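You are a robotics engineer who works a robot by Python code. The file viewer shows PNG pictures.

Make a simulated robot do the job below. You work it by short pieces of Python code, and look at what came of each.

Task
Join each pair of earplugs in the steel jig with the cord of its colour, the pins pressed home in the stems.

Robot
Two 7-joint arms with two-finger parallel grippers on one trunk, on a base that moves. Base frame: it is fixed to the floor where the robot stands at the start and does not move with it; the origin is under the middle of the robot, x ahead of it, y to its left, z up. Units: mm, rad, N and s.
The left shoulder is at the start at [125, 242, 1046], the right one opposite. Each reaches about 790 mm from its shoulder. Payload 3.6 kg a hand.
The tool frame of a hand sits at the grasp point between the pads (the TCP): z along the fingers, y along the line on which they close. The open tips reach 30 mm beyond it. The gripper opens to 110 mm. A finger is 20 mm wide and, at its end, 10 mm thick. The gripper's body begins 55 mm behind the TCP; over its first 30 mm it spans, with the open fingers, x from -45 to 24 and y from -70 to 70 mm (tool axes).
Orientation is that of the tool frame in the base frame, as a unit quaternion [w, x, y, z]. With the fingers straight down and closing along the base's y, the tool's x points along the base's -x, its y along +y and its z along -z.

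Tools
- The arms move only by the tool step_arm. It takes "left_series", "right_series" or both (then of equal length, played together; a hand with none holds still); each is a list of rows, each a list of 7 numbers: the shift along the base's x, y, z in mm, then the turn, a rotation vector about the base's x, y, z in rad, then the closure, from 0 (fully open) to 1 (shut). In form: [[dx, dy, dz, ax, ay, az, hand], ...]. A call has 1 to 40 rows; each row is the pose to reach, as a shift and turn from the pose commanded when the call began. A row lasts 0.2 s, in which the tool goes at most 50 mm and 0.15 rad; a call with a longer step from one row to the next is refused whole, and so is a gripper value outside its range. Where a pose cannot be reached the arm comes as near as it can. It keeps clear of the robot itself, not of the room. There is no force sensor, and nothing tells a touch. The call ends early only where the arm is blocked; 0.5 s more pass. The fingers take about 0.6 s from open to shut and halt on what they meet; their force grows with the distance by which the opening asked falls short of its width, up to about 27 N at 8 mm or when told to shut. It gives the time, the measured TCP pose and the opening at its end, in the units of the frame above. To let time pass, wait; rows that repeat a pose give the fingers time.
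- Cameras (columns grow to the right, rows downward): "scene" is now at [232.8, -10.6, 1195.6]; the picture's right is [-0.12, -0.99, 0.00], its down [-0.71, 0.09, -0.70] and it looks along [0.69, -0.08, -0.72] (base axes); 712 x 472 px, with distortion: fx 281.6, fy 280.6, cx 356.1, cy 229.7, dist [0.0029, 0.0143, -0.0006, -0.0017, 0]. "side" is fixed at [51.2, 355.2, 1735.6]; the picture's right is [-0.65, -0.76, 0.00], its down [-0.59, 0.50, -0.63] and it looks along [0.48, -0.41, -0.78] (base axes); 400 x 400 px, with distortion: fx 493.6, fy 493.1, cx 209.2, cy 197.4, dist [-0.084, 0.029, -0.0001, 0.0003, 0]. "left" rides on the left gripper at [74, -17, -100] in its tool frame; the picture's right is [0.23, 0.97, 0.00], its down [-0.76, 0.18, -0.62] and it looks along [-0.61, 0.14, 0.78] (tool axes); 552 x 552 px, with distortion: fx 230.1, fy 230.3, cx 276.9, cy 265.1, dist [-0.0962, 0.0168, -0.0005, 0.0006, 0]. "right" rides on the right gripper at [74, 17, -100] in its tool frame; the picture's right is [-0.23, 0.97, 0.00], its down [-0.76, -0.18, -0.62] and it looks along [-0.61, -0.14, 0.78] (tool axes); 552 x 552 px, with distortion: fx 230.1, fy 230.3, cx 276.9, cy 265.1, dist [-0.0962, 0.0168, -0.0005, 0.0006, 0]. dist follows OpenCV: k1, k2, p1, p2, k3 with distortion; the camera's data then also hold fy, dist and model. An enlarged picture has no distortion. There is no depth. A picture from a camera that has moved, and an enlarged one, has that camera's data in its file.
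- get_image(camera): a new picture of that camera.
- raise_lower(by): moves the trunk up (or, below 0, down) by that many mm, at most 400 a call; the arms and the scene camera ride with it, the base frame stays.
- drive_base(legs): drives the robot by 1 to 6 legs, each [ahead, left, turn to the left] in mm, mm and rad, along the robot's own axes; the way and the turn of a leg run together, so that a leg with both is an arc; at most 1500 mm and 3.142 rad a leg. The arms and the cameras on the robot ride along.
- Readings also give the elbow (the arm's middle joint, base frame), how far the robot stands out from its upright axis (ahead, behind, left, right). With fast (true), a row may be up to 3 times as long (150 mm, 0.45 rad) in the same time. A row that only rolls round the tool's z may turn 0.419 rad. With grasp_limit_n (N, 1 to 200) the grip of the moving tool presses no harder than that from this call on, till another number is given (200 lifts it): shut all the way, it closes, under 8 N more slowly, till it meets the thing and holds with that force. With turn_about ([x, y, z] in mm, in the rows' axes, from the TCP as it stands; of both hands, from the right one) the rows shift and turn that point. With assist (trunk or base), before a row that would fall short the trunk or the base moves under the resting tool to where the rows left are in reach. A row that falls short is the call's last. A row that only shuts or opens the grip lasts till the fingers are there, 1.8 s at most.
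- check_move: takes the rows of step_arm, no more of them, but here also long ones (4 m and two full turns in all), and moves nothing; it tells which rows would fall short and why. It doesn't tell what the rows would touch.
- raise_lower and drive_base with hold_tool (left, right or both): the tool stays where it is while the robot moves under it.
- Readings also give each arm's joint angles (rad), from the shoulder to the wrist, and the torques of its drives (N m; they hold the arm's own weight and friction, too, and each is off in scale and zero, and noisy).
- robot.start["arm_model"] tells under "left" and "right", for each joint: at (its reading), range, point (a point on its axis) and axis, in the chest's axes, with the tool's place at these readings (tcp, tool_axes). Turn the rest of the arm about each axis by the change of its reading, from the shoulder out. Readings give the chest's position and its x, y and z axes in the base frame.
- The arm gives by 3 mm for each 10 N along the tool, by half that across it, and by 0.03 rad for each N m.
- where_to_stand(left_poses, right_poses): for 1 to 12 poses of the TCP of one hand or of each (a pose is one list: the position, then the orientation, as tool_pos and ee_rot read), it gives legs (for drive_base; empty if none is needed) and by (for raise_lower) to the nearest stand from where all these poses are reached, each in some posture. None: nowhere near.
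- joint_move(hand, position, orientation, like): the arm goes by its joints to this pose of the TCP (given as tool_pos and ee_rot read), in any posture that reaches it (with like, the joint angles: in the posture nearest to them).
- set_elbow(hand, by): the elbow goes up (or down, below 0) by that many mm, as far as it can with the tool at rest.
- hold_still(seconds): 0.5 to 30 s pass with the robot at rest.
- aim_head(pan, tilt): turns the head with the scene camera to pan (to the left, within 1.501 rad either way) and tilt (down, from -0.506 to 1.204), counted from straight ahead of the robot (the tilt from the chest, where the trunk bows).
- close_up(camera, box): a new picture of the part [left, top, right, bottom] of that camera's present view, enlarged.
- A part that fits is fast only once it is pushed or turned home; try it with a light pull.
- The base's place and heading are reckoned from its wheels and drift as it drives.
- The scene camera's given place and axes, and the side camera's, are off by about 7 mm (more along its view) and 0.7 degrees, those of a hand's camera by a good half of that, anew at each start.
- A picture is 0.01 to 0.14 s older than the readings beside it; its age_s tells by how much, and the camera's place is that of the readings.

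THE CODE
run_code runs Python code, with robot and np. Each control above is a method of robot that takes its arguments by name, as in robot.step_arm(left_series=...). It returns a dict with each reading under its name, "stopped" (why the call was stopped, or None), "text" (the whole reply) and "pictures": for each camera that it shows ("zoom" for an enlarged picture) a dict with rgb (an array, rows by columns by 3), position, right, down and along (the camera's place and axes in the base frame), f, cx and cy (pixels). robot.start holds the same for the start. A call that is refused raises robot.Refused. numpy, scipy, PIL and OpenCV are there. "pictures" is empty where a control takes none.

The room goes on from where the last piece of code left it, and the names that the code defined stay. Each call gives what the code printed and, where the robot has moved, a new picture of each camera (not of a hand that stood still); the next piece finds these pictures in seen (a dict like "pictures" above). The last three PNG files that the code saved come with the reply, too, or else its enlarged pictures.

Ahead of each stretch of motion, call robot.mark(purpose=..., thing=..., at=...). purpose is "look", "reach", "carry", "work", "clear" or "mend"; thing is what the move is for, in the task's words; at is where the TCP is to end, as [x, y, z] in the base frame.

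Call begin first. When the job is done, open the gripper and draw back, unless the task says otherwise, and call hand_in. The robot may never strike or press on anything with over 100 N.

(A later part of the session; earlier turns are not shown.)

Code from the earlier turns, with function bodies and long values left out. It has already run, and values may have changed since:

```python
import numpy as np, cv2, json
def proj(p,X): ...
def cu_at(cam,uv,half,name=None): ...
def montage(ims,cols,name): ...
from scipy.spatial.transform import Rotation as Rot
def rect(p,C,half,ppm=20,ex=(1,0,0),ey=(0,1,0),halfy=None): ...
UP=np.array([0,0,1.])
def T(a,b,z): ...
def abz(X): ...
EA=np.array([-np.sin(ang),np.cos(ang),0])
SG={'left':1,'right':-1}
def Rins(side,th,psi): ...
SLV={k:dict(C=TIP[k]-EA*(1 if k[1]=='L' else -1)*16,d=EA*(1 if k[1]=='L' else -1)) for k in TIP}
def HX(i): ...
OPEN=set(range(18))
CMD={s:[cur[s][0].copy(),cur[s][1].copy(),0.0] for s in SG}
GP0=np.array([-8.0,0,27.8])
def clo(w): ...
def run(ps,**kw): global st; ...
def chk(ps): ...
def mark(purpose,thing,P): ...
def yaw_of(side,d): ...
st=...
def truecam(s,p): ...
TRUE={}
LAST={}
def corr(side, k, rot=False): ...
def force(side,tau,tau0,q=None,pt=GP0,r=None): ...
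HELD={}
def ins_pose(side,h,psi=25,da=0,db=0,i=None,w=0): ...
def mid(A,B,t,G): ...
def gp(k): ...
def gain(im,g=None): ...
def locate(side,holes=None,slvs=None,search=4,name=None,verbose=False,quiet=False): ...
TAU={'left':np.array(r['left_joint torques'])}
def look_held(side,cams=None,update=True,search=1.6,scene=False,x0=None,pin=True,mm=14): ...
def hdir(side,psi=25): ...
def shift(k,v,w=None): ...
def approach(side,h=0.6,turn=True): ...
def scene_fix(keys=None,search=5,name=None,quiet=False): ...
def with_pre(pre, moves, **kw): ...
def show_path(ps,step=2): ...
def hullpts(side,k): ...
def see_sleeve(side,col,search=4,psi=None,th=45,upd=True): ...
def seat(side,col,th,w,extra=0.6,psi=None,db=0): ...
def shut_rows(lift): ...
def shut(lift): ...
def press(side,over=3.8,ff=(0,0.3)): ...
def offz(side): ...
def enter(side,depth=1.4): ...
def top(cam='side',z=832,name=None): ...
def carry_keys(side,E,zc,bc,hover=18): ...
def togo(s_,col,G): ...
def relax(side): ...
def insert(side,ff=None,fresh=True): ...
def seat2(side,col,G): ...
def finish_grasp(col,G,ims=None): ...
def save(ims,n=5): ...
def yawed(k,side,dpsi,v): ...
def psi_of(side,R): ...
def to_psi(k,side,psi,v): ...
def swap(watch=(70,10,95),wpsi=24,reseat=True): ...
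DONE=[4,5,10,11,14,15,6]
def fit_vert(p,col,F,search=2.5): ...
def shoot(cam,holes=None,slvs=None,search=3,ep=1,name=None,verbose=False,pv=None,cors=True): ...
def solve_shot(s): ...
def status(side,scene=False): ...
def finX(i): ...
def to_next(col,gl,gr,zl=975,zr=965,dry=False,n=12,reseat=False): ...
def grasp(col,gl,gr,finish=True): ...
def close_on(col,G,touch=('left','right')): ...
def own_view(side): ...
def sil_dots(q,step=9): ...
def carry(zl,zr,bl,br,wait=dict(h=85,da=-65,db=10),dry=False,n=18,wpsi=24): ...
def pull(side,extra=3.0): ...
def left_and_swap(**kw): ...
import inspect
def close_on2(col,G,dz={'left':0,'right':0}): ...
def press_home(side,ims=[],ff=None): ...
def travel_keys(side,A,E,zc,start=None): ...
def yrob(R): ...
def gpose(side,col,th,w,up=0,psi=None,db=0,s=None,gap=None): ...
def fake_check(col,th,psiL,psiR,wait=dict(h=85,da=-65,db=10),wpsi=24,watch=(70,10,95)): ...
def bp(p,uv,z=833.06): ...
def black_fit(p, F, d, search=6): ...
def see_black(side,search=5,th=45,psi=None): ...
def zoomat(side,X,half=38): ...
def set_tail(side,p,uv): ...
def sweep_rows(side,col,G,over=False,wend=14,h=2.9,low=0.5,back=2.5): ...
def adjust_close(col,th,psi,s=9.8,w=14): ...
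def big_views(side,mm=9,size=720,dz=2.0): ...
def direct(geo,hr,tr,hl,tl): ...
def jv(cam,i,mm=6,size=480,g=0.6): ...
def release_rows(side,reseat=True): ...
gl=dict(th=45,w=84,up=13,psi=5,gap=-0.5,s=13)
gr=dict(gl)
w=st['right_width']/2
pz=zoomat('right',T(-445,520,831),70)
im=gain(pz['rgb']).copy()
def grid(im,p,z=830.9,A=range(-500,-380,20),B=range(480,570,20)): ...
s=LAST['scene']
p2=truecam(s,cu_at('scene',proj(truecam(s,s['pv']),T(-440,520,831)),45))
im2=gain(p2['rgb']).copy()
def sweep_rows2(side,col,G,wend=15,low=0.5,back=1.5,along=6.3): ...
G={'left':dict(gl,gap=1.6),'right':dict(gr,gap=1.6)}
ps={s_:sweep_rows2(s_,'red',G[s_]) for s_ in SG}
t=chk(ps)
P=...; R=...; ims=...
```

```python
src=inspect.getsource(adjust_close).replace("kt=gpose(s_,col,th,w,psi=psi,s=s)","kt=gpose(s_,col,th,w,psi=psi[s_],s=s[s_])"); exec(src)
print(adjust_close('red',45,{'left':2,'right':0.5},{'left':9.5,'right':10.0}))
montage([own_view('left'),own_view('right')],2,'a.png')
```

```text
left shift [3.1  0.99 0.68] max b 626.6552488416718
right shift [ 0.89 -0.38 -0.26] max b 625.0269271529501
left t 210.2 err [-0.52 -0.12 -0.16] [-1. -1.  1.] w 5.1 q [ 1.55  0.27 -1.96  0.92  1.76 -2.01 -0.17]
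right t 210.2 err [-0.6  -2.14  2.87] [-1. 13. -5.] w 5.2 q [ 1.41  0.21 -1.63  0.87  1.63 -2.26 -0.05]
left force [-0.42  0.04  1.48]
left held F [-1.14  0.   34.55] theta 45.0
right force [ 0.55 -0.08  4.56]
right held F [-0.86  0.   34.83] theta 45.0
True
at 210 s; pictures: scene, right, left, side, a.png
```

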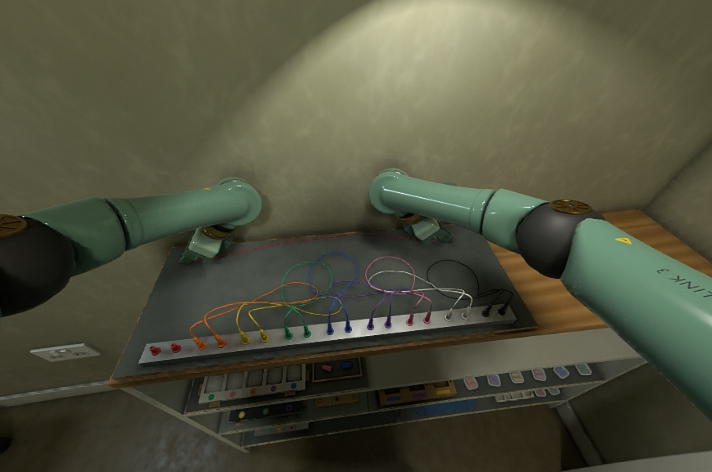

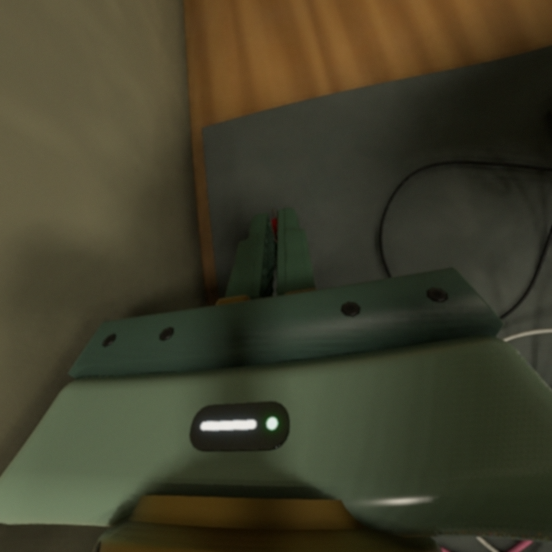

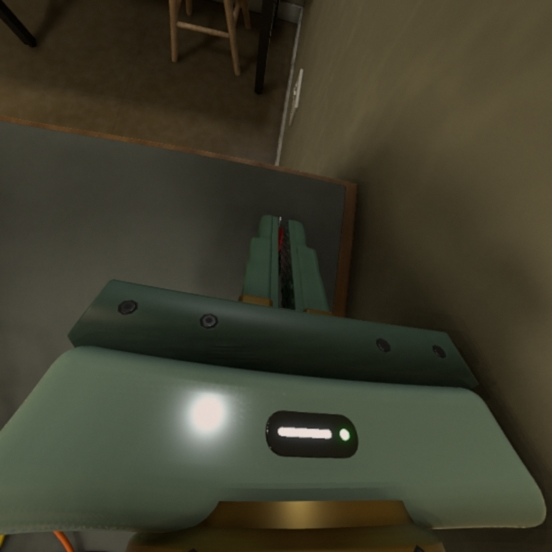

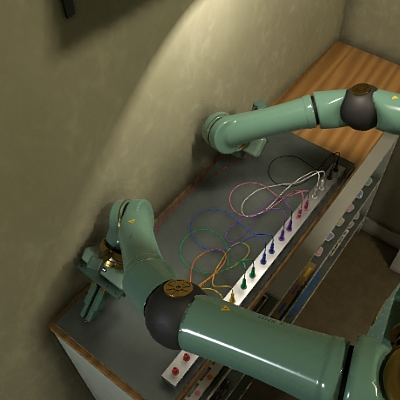

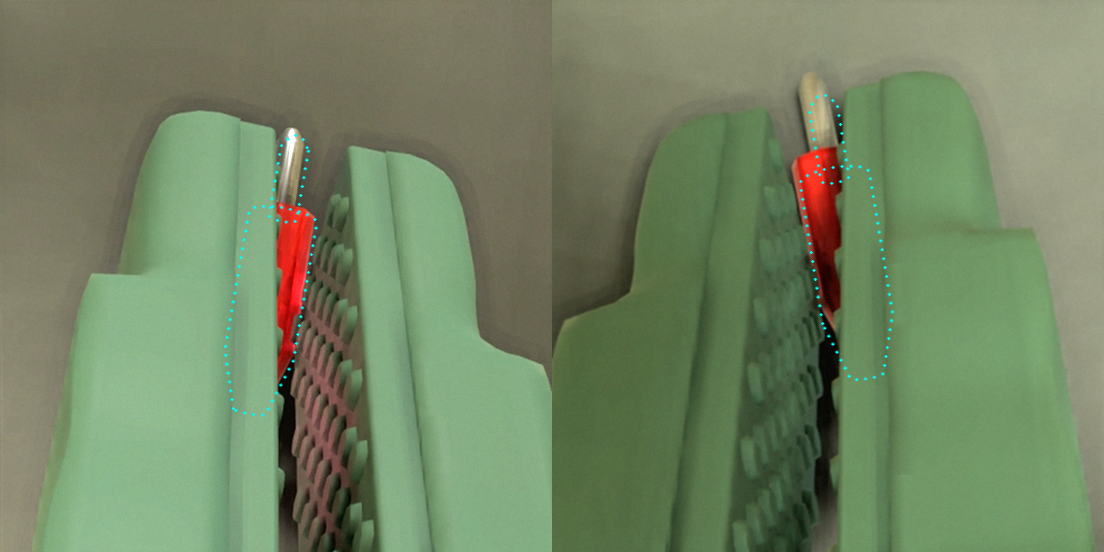

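```python
HELD['left']['F']=HELD['left']['F']+0.5*HELD['left']['d']
h=HELD['right']; h['F']=h['F']+2.4*h['d']; C=h['F']-12*h['d']; d=h['d']+np.array([0,-0.045,0]); d/=np.linalg.norm(d); h['d']=d; h['F']=C+12*d
PRI={'right':[1.5,0.6,0.3,0.08,0.06],'left':[1.5,0.6,0.12,0.08,0.02]}
PSI={'left':25,'right':36}
carry(975,990,520,520,dry=True)
montage([own_view('left'),own_view('right')],2,'a.png')
```

```text
22 every row is in reach max b {'left': np.float64(627.5), 'right': np.float64(627.6)} span grows by -0.0
0 (array([142., 572., 848.]), 'maxb', np.float64(627.0)) (array([-445.,  572.,  845.]), 'maxb', np.float64(628.0))
3 (array([131., 551., 914.]), 'maxb', np.float64(606.0)) (array([-420.,  546.,  944.]), 'maxb', np.float64(603.0))
6 (array([128., 518., 948.]), 'maxb', np.float64(571.0)) (array([-327.,  530.,  980.]), 'maxb', np.float64(585.0))
9 (array([132., 481., 970.]), 'maxb', np.float64(529.0)) (array([-205.,  517.,  990.]), 'maxb', np.float64(567.0))
12 (array([134., 435., 974.]), 'maxb', np.float64(477.0)) (array([-82., 502., 990.]), 'maxb', np.float64(548.0))
15 (array([131., 376., 958.]), 'maxb', np.float64(410.0)) (array([ -3., 455., 987.]), 'maxb', np.float64(494.0))
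18 (array([131., 365., 904.]), 'maxb', np.float64(396.0)) (array([ 34., 376., 967.]), 'maxb', np.float64(411.0))
21 (array([131., 365., 886.]), 'maxb', np.float64(396.0)) (array([ 34., 376., 967.]), 'maxb', np.float64(411.0))
at 210 s; pictures: scene, side, a.png
```

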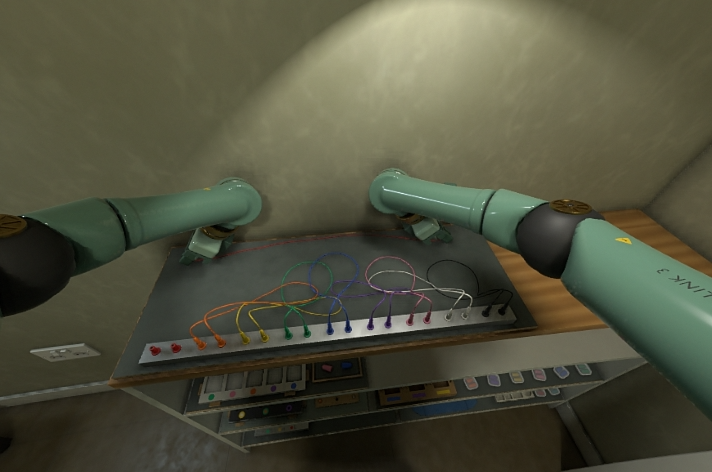

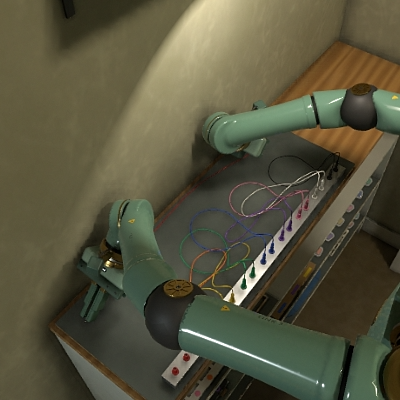

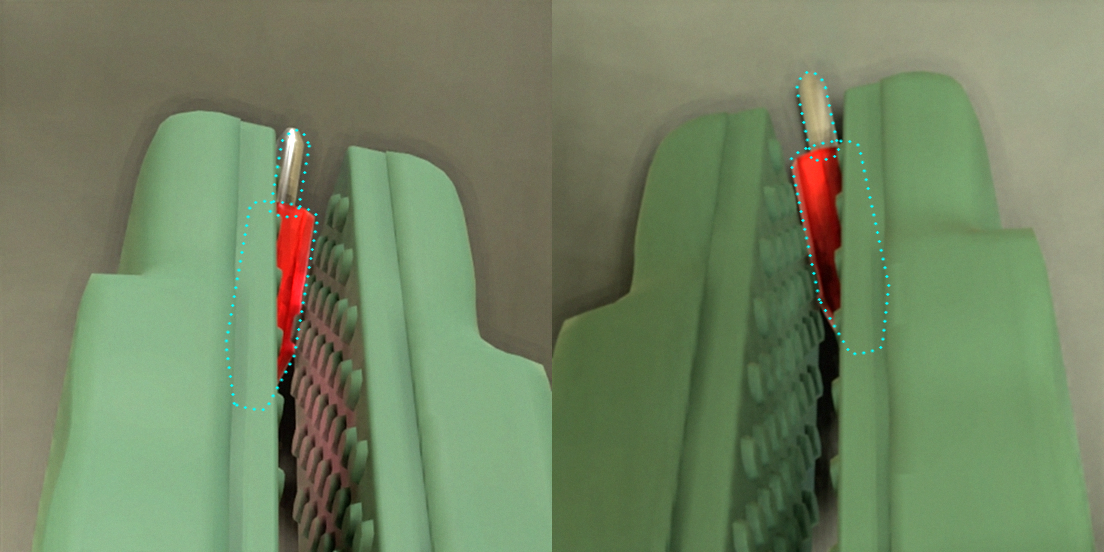

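```python
ims=carry(975,990,520,520,n=23); save(ims)
```

```text
26 every row is in reach max b {'left': np.float64(627.5), 'right': np.float64(627.6)} span grows by -0.0
left t 216.3 err [-0.57  0.61 -1.22] [1. 4. 4.] w 5.2 q [ 1.34  1.58 -1.68  2.07  2.28 -0.69 -0.95]
right t 216.3 err [-0.8  -1.98  1.29] [ 4. 11. -5.] w 5.2 q [ 1.22  0.03 -1.31  1.85  1.18 -1.44  0.97]
left [0, 'matNL', 's2', 's3', 's4'] tip point [129.26 366.41 884.33] - cmd [-1.53  1.27 -1.25] [0. 2. 3.] sd [0.13 0.13 0.12] chi 15.3
right [1, 's3', 's2'] tip point [ 32.64 374.46 968.89] - cmd [-1.09 -1.69  1.51] [ 3. 13. -6.] sd [0.42 0.24 0.38] chi 2.7
left in hand: along -0.46 out 0.85 y -0.06 pitch 0.010 yaw -0.008 pts [7, 62] pin [(np.float64(-0.08), 1, 0.21), (np.float64(-0.01), 2, 0.13)]
   tip - hole [-0.15  0.51  3.71] lean (a,b) [  8. -15.] theta 44.4
at 216 s; pictures: scene, right, left, side, a.png
```

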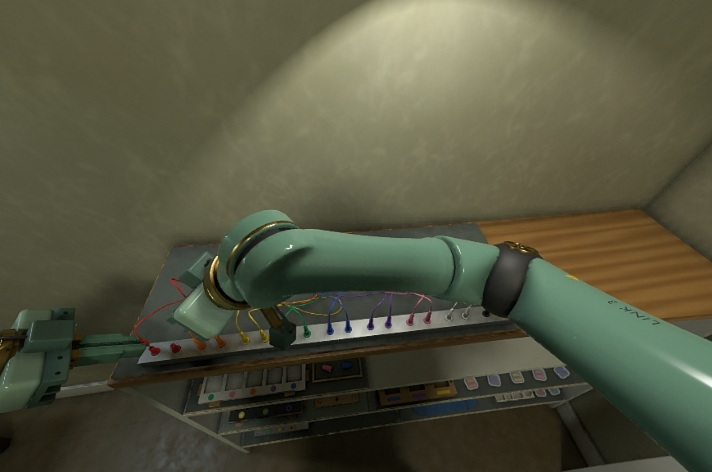

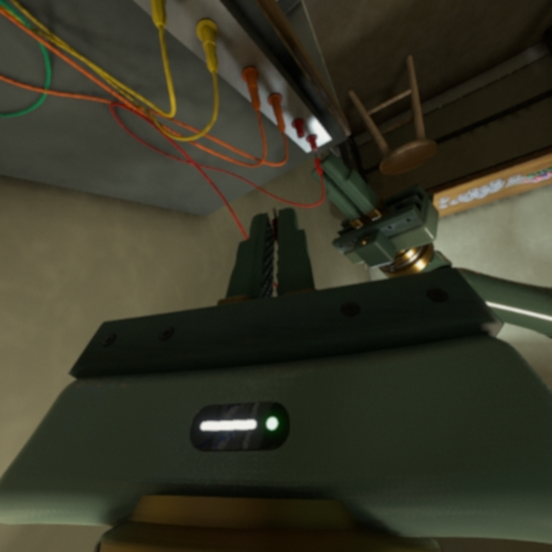

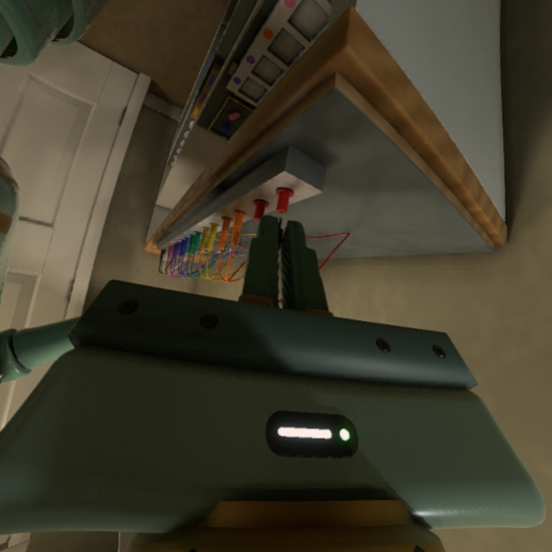

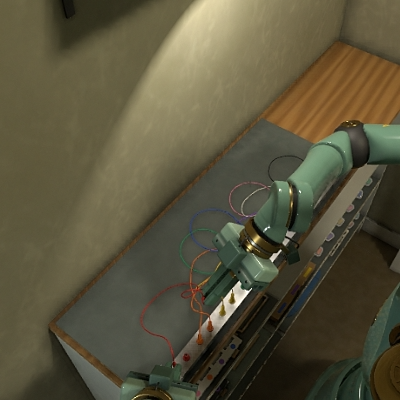

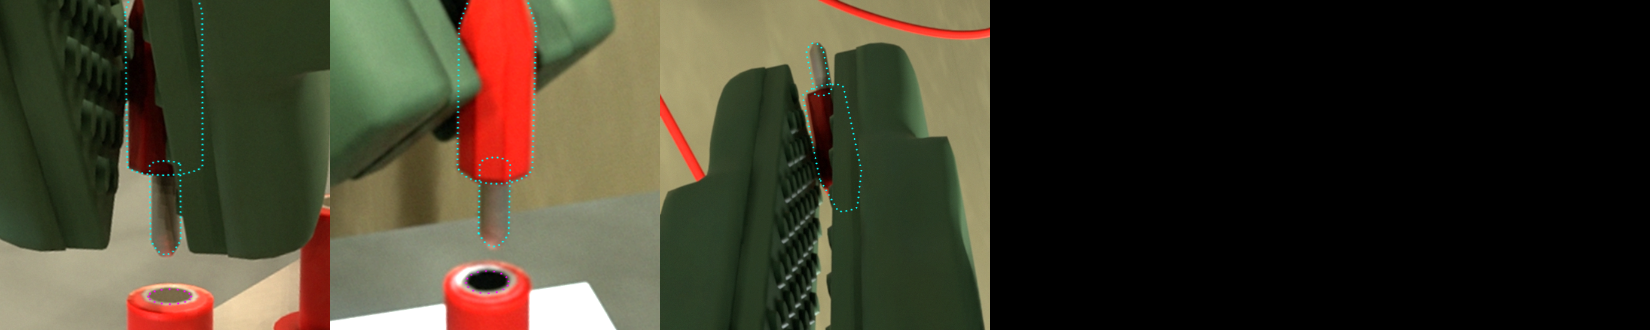

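```python
left_and_swap()
```

```text
left t 217.4 err [-0.9  -0.77 -0.98] [-2. -2.  3.] w 5.2 q [ 1.32  1.57 -1.69  2.06  2.31 -0.65 -1.02]
   force [ 2.49 -1.63  4.29]
left ['matNL', 's2', 's3', 's4'] tip point [129.39 365.51 879.35] - cmd [-0.72  0.2  -0.24] [-3. -0.  5.] sd [0.17 0.19 0.22] chi 8.2
right ['s3', 's2'] tip point [ 33.7  374.16 968.76] - cmd [-0.03 -1.99  1.38] [-3. 11. -7.] sd [0.43 0.32 0.41] chi 4.1
left in hand: along 0.23 out -0.62 y 0.04 pitch 0.004 yaw -0.000 pts [7, 68] pin [(np.float64(-0.08), 1, 0.21), (np.float64(-0.01), 2, 0.1)]
   tip - hole [-0.69  0.18 -1.52] lean (a,b) [2. 1.] theta 44.2
left t 218.8 err [-2.11 -0.29  3.5 ] [ -7. -10.   4.] w 5.1 q [ 1.3   1.56 -1.7   2.04  2.34 -0.63 -1.09]
   force [ 1.83 -1.15 13.07]
left ['matNL', 's2', 's3', 's4'] tip point [129.07 365.79 871.9 ] - cmd [-1.72  0.48  3.89] [-9. -9.  4.] sd [0.2  0.2  0.21] chi 4.7
   tip - hole [-1.17  0.58 -8.97]
   deflection 4.44
left t 219.6 err [-1.71 -0.71 -2.33] [-1. -3.  1.] w 5.1 q [ 1.31  1.57 -1.7   2.05  2.32 -0.64 -1.06]
left ['matNL', 's2', 's3', 's4'] tip point [129.51 365.45 871.93] - cmd [-1.28  0.13 -2.41] [ 1. -2.  2.] sd [0.19 0.2  0.21] chi 13.1
   tip - hole [-0.59  0.07 -8.94]
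   pull force [-2.88  1.3  -1.11] rose by 0.03
True
left t 222.4 err [ 1.61 -1.32 -1.16] [1. 1. 3.] w 12.1 q [ 1.46  1.7  -1.52  1.93  2.6  -1.13 -0.96]
right t 222.4 err [-1.82 -2.58  2.83] [-7. 10. -3.] w 5.2 q [ 1.08 -0.2  -1.47  1.58  0.81 -1.39  1.2 ]
right [1, 's4', 's3', 's2'] tip point [ 98.47 364.78 887.55] - cmd [-0.74 -1.49  1.97] [-9. 10. -6.] sd [0.17 0.19 0.12] chi 5.7
left [1, 'matNL'] tip point [201.45 375.47 965.82] - cmd [ 0.66  0.15 -2.15] [1. 3. 4.] sd [0.22 0.22 0.29] chi 5.4
right in hand: along -0.49 out 0.05 y 0.05 pitch 0.044 yaw 0.032 pts [8, 64] pin [(np.float64(0.01), 2, 0.26), (np.float64(-0.02), 2, 0.4)]
   tip - hole [-0.27 -1.34  4.69] lean (a,b) [-19. -48.] theta 42.5
at 222 s; pictures: scene, right, left, side, a.png
```

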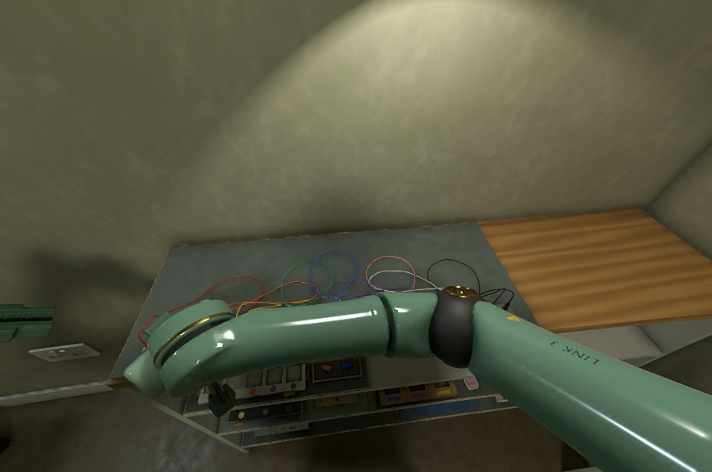

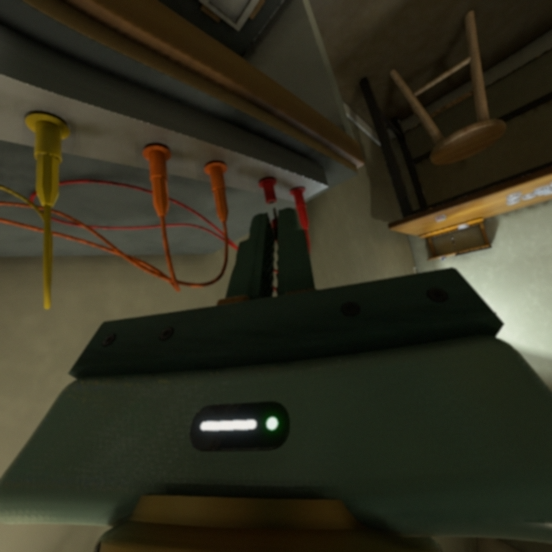

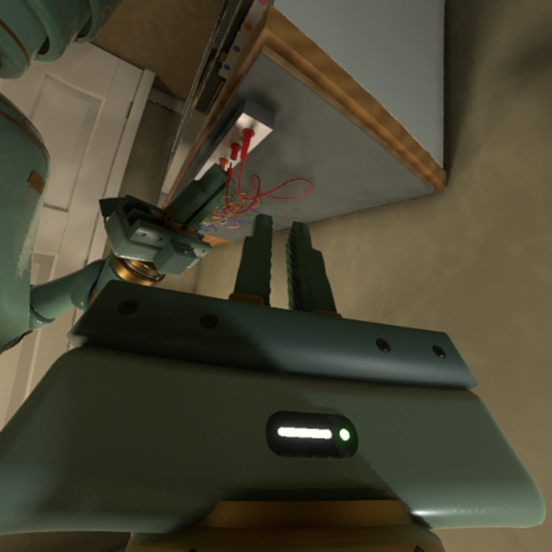

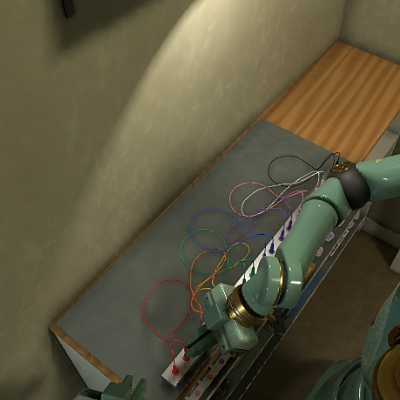

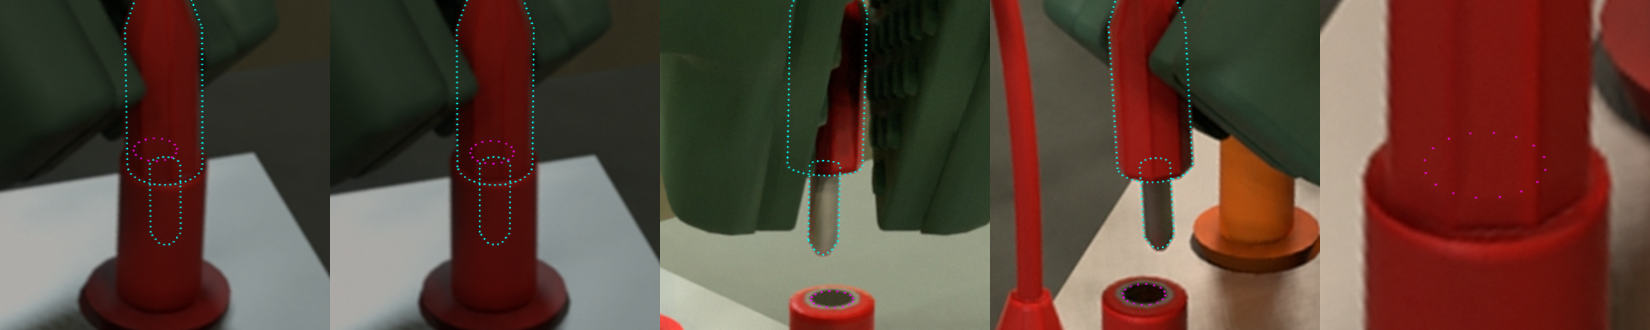

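```python
look_held('right')
mark('work','right pin of the red cord into its stem',ins_pose('right',-8.7,psi=PSI['right'])[0])
r=approach('right',1.0,turn=True); ims=status('right'); TAU['right']=np.array(st['right_joint torques']); save(ims)
```

```text
right in hand: along -0.00 out 0.01 y -0.00 pitch -0.000 yaw 0.000 pts [8, 65] pin [(np.float64(0.02), 2, 0.27), (np.float64(-0.02), 2, 0.4)]
   tip - hole [-0.27 -1.34  4.69] lean (a,b) [-18. -48.] theta 42.5
right t 223.4 err [-1.27 -1.92  1.07] [-2.  7. -2.] w 5.2 q [ 1.06 -0.19 -1.49  1.59  0.73 -1.36  1.21]
right ['s4', 's3', 's2'] tip point [ 98.33 365.56 882.85] - cmd [-0.79 -1.1   0.94] [-2.  8. -4.] sd [0.18 0.44 0.21] chi 4.5
left ['matNL', 's0'] tip point [201.73 375.48 966.21] - cmd [ 0.94  0.16 -1.76] [1. 2. 3.] sd [0.3  0.24 0.34] chi 4.5
right in hand: along -0.30 out 0.67 y -0.10 pitch -0.011 yaw 0.011 pts [8, 75] pin [(np.float64(0.04), 1, 0.22), (np.float64(-0.01), 2, 0.41)]
   tip - hole [-0.43 -0.1   0.27] lean (a,b) [14. -9.] theta 43.2
at 223 s; pictures: scene, right, side, a.png
```

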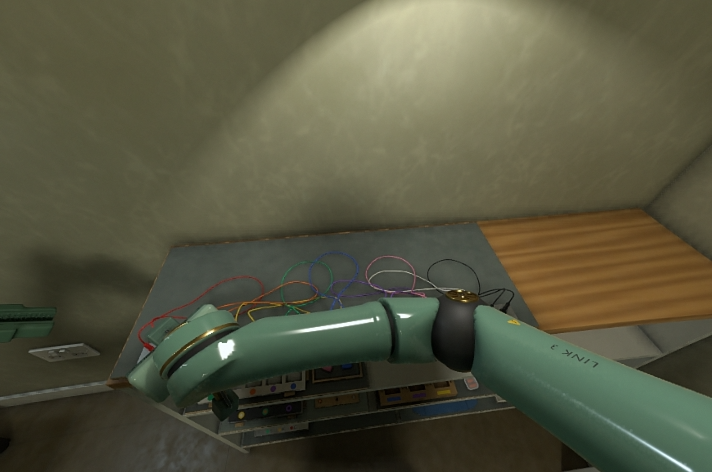

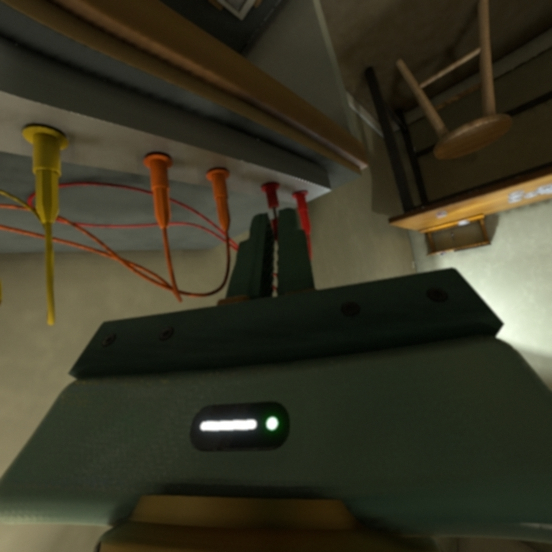

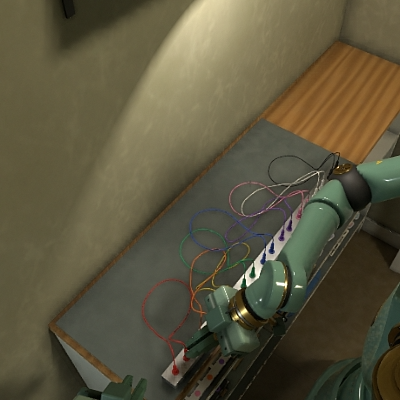

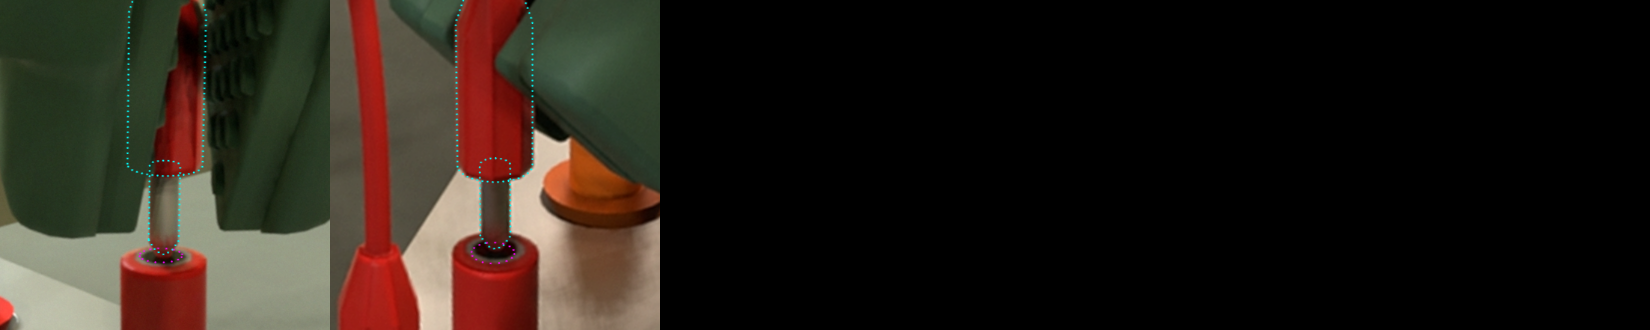

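```python
ok,ims=press_home('right',ff=(-0.2,0.5)); print(ok); save(ims[-3:]+[jv('left',1),jv('left',0)])
```

```text
right t 224.6 err [-1.11 -2.43  5.24] [-7. 17. -4.] w 5.2 q [ 1.05 -0.18 -1.51  1.57  0.69 -1.31  1.2 ]
   force [-1.9  -0.2   8.26]
right ['s4', 's3', 's2'] tip point [ 98.57 365.36 873.93] - cmd [-0.79 -1.89  5.39] [-6. 15. -5.] sd [0.18 0.45 0.19] chi 6.9
   tip - hole [-0.06 -0.21 -8.65]
   deflection 4.75
right t 225.4 err [-0.88 -3.   -0.81] [-0.  4. -6.] w 5.2 q [ 1.05 -0.19 -1.51  1.57  0.7  -1.33  1.2 ]
right ['s4', 's3', 's2'] tip point [ 98.7  365.3  874.27] - cmd [-0.65 -1.95 -1.12] [-2.  4. -7.] sd [0.18 0.45 0.19] chi 5.5
   tip - hole [-0.12 -0.35 -8.3 ]
   pull force [ 0.6   1.49 -5.58] rose by 0.35
True
at 226 s; pictures: scene, right, side, a.png
```

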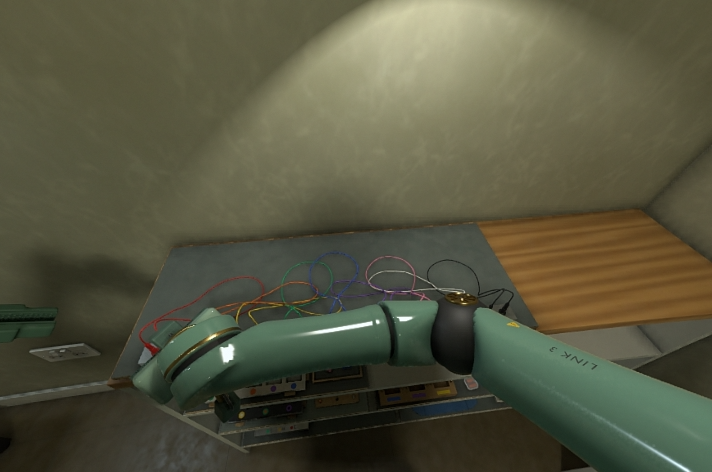

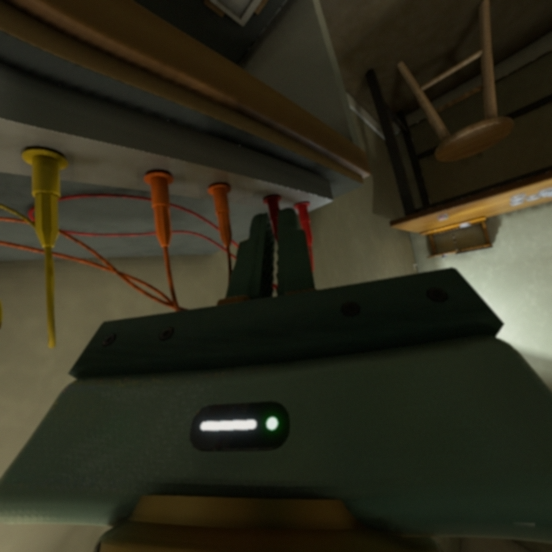

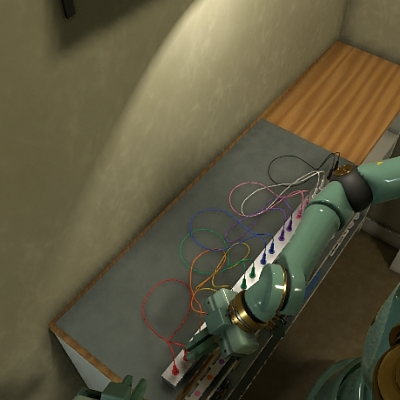

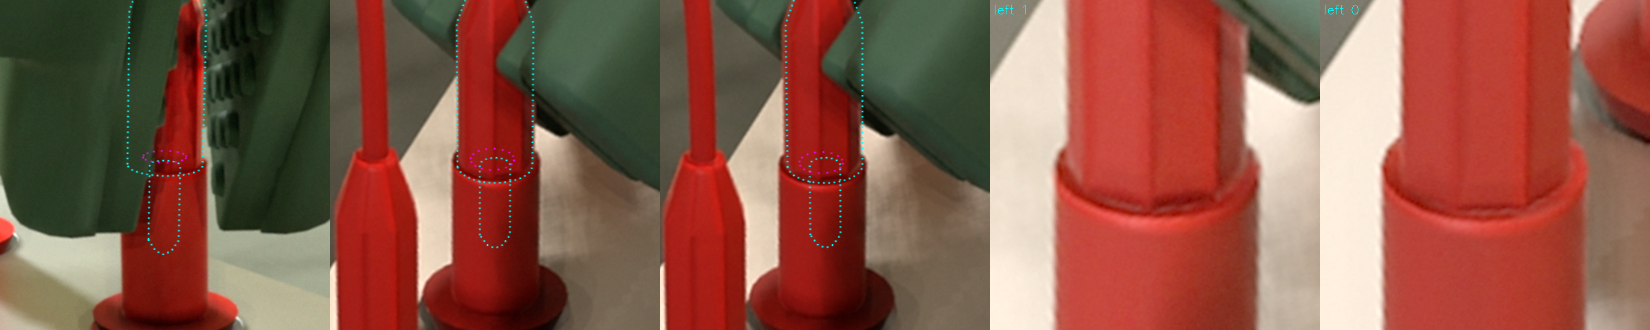

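```python
def jv(cam,i,mm=6,size=420,g=0.7,half=None):
    s=LAST[cam]; C=HX(i); pv=truecam(s,s['pv']); dist=np.linalg.norm(C-pv['position'])
    p=truecam(s,cu_at(cam,proj(pv,C),half or max(14,pv['f']*mm*2.6/dist)))
    v=C-p['position']; v/=np.linalg.norm(v); e1=np.cross(v,UP); e1/=np.linalg.norm(e1); e2=np.cross(v,e1)
    im=rect(p,C,mm,size/(2*mm),e1,e2).astype(np.float32); im=np.uint8(np.clip((im/np.percentile(im,99.5))**g*255,0,255)).copy()
    cv2.putText(im,'%s %d el %d d %d'%(cam,i,np.degrees(np.arcsin(-v[2])),dist),(5,20),cv2.FONT_HERSHEY_SIMPLEX,0.55,(0,255,255),1); return im
montage([jv('right',i) for i in (0,2,3,4)],4,'a.png')
```

```text
at 226 s; pictures: a.png
```

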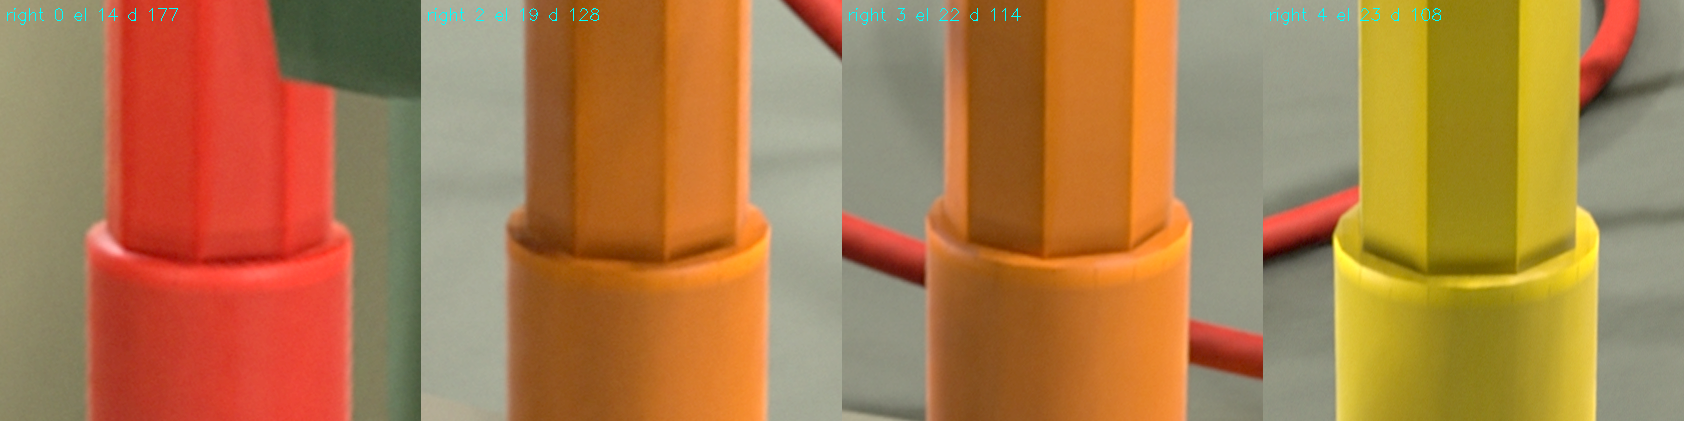

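```python
def free_pose(side,G,th,psi,w):
    R=Rins(side,th,psi); return (T(*G)-R@GP0,R,clo(w))
def retreat(GL,GR,thL,thR,psiL,psiR,show=True):
    EL=free_pose('left',GL,thL,psiL,110); ER=free_pose('right',GR,thR,psiR,110)
    pre=release_rows('right',True); o=pre[-1]; hd=hdir('right',PSI['right']); s0=shift(o,hd*11+UP*14)
    k1=to_psi(s0,'right',30,hd*7+UP*42)
    KR=[s0,k1,free_pose('right',(20,372,985),42,22,20),free_pose('right',(-180,378,995),42,18,50),free_pose('right',(-380,345,990),thR,(18+psiR)/2,90),ER]
    KL=[mid(CMD['left'],EL,0.5,(gp(CMD['left'])+gp(EL))/2+UP*8),EL]; KL[0]=shift(KL[0],[0,0,0],50)
    ps=with_pre({'right':pre},{'left':KL,'right':KR},n=16); t=chk(ps); print(len(ps['left']),t)
    for s_,E in(('left',EL),('right',ER)): print(s_,'camera at',abz(E[0]+E[1]@np.array([74,-17*SG[s_],-100])),'lowest',min(abz(x)[2] for x in hullpts(s_,E)).round())
    if show: show_path(ps,3)
    return ps,t
ps,t=retreat((200,280,950),(-520,280,950),40,40,30,30)
```

```text
25 every row is in reach
left camera at [321.93 189.97 969.33] lowest 935.0
right camera at [-641.93  189.97  969.33] lowest 935.0
0 (array([201., 375., 968.]), 'maxb', np.float64(407.0)) (array([ 99., 367., 874.]), 'maxb', np.float64(385.0))
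3 (array([201., 375., 968.]), 'maxb', np.float64(407.0)) (array([ 99., 367., 869.]), 'maxb', np.float64(385.0))
6 (array([201., 373., 968.]), 'maxb', np.float64(404.0)) (array([ 91., 361., 886.]), 'maxb', np.float64(379.0))
9 (array([201., 357., 968.]), 'maxb', np.float64(387.0)) (array([ 35., 369., 981.]), 'maxb', np.float64(400.0))
12 (array([200., 340., 967.]), 'maxb', np.float64(369.0)) (array([-82., 381., 993.]), 'maxb', np.float64(417.0))
15 (array([200., 324., 967.]), 'maxb', np.float64(359.0)) (array([-207.,  374.,  995.]), 'maxb', np.float64(412.0))
18 (array([200., 307., 963.]), 'maxb', np.float64(351.0)) (array([-329.,  355.,  992.]), 'maxb', np.float64(403.0))
21 (array([200., 291., 956.]), 'maxb', np.float64(344.0)) (array([-444.,  323.,  979.]), 'maxb', np.float64(378.0))
24 (array([200., 280., 950.]), 'maxb', np.float64(338.0)) (array([-520.,  280.,  950.]), 'maxb', np.float64(338.0))
at 226 s; pictures: scene, side
```

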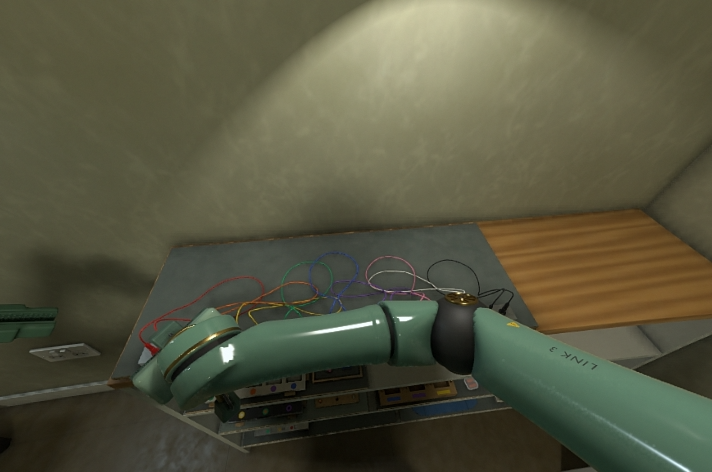

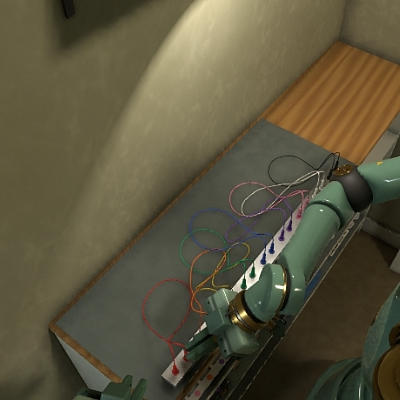

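```python
def retreat(GL,GR,thL,thR,psiL,psiR,show=True):
    EL=free_pose('left',GL,thL,psiL,110); ER=free_pose('right',GR,thR,psiR,110)
    pre=release_rows('right',True); o=pre[-1]; hd=hdir('right',PSI['right']); s0=shift(o,hd*11+UP*14)
    k1=to_psi(s0,'right',30,hd*7+UP*42)
    KR=[s0,k1,free_pose('right',(20,372,985),42,22,20),free_pose('right',(-170,368,995),42,16,50),free_pose('right',(-340,325,985),thR,(16+psiR)/2,90),ER]
    KL=[mid(CMD['left'],EL,0.5,(gp(CMD['left'])+gp(EL))/2+UP*8+EA*20),EL]; KL[0]=shift(KL[0],[0,0,0],50)
    ps=with_pre({'right':pre},{'left':KL,'right':KR},n=16); t=chk(ps); print(len(ps['left']),t)
    for s_,E in(('left',EL),('right',ER)): print(s_,'camera at',abz(E[0]+E[1]@np.array([74,-17*SG[s_],-100])),'max b',max(abz(x)[1] for x in hullpts(s_,E)).round())
    if show: show_path(ps,3)
    return ps,t
for x,b,psi in((110,260,20),(110,250,12),(130,250,20),(150,250,20)):
    print(x,b,psi); ps,t=retreat((x,b,965),(-325-x,b,965),42,42,psi,psi,show=False)
```

```text
110 260 20
23 every row is in reach
left camera at [244.99 192.78 989.58] max b 323.0
right camera at [-569.99  192.78  989.58] max b 323.0
110 250 12
23 every row is in reach
left camera at [253.03 202.22 989.58] max b 315.0
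right camera at [-578.03  202.22  989.58] max b 315.0
130 250 20
23 every row is in reach
left camera at [264.99 182.78 989.58] max b 313.0
right camera at [-589.99  182.78  989.58] max b 313.0
150 250 20
24 every row is in reach
left camera at [284.99 182.78 989.58] max b 313.0
right camera at [-609.99  182.78  989.58] max b 313.0
at 226 s; pictures: scene, side
```

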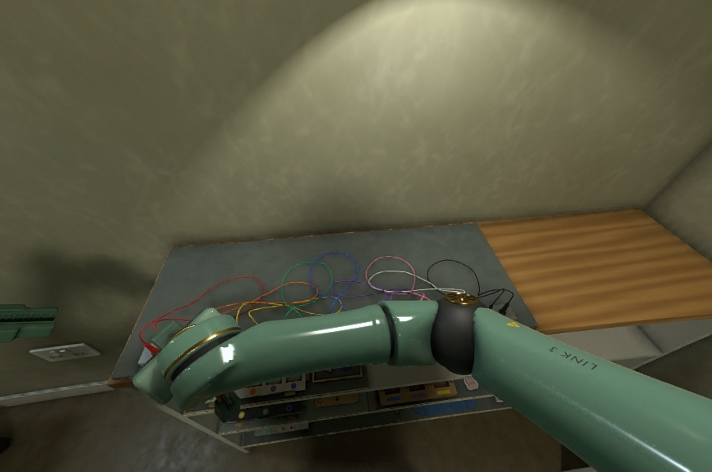

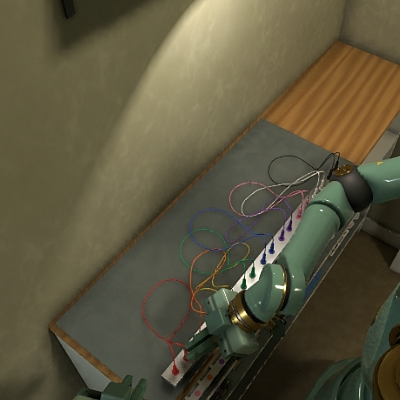

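```python
ps,t=retreat((130,245,975),(-455,245,975),42,42,20,20,show=True)
if 'every row' in t:
    mark('clear','red cord and the jig',ps['right'][-1][0]); r=run(ps)
    OPEN.discard(1); DONE.append(1); HELD.clear()
    locate('left',[],[]); locate('right',[],[])
    montage([jv('left',i,size=340) for i in range(0,10)],5,'a.png')
    montage([jv('right',i,size=340) for i in range(8,18)],5,'b.png')
```

```text
23 every row is in reach
left camera at [264.99 177.78 999.58] max b 308.0
right camera at [-589.99  177.78  999.58] max b 308.0
0 (array([201., 375., 968.]), 'maxb', np.float64(407.0)) (array([ 99., 367., 874.]), 'maxb', np.float64(385.0))
3 (array([201., 375., 968.]), 'maxb', np.float64(407.0)) (array([ 99., 367., 869.]), 'maxb', np.float64(385.0))
6 (array([201., 371., 969.]), 'maxb', np.float64(403.0)) (array([ 91., 361., 887.]), 'maxb', np.float64(378.0))
9 (array([196., 343., 976.]), 'maxb', np.float64(375.0)) (array([ 30., 371., 983.]), 'maxb', np.float64(402.0))
12 (array([188., 315., 979.]), 'maxb', np.float64(349.0)) (array([-94., 377., 994.]), 'maxb', np.float64(414.0))
15 (array([174., 291., 979.]), 'maxb', np.float64(333.0)) (array([-222.,  356.,  994.]), 'maxb', np.float64(397.0))
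18 (array([156., 267., 978.]), 'maxb', np.float64(319.0)) (array([-344.,  324.,  985.]), 'maxb', np.float64(378.0))
21 (array([133., 248., 976.]), 'maxb', np.float64(309.0)) (array([-442.,  257.,  976.]), 'maxb', np.float64(319.0))
left t 230.6 err [-1.5  -0.7  -0.86] [-0.  3.  5.] w 109.8 q [ 1.52  2.06 -1.69  2.42  2.5  -1.   -1.  ]
right t 230.6 err [-0.71 -3.09  2.84] [-2. 14. -6.] w 110.2 q [ 1.09  2.08 -1.42  2.48  2.64 -0.77 -1.26]
left ['matNL', 's0', 's1'] tip point [129.46 246.09 973.82] - cmd [-0.54  1.09 -1.18] [-1.  3.  7.] sd [0.26 0.33 0.32] chi 13.1
right ['matNR', 's15'] tip point [-455.03  244.32  977.69] - cmd [-0.03 -0.68  2.69] [-1. 15. -6.] sd [0.25 0.36 0.36] chi 7.7
at 231 s; pictures: scene, right, left, side, a.png, b.png
```

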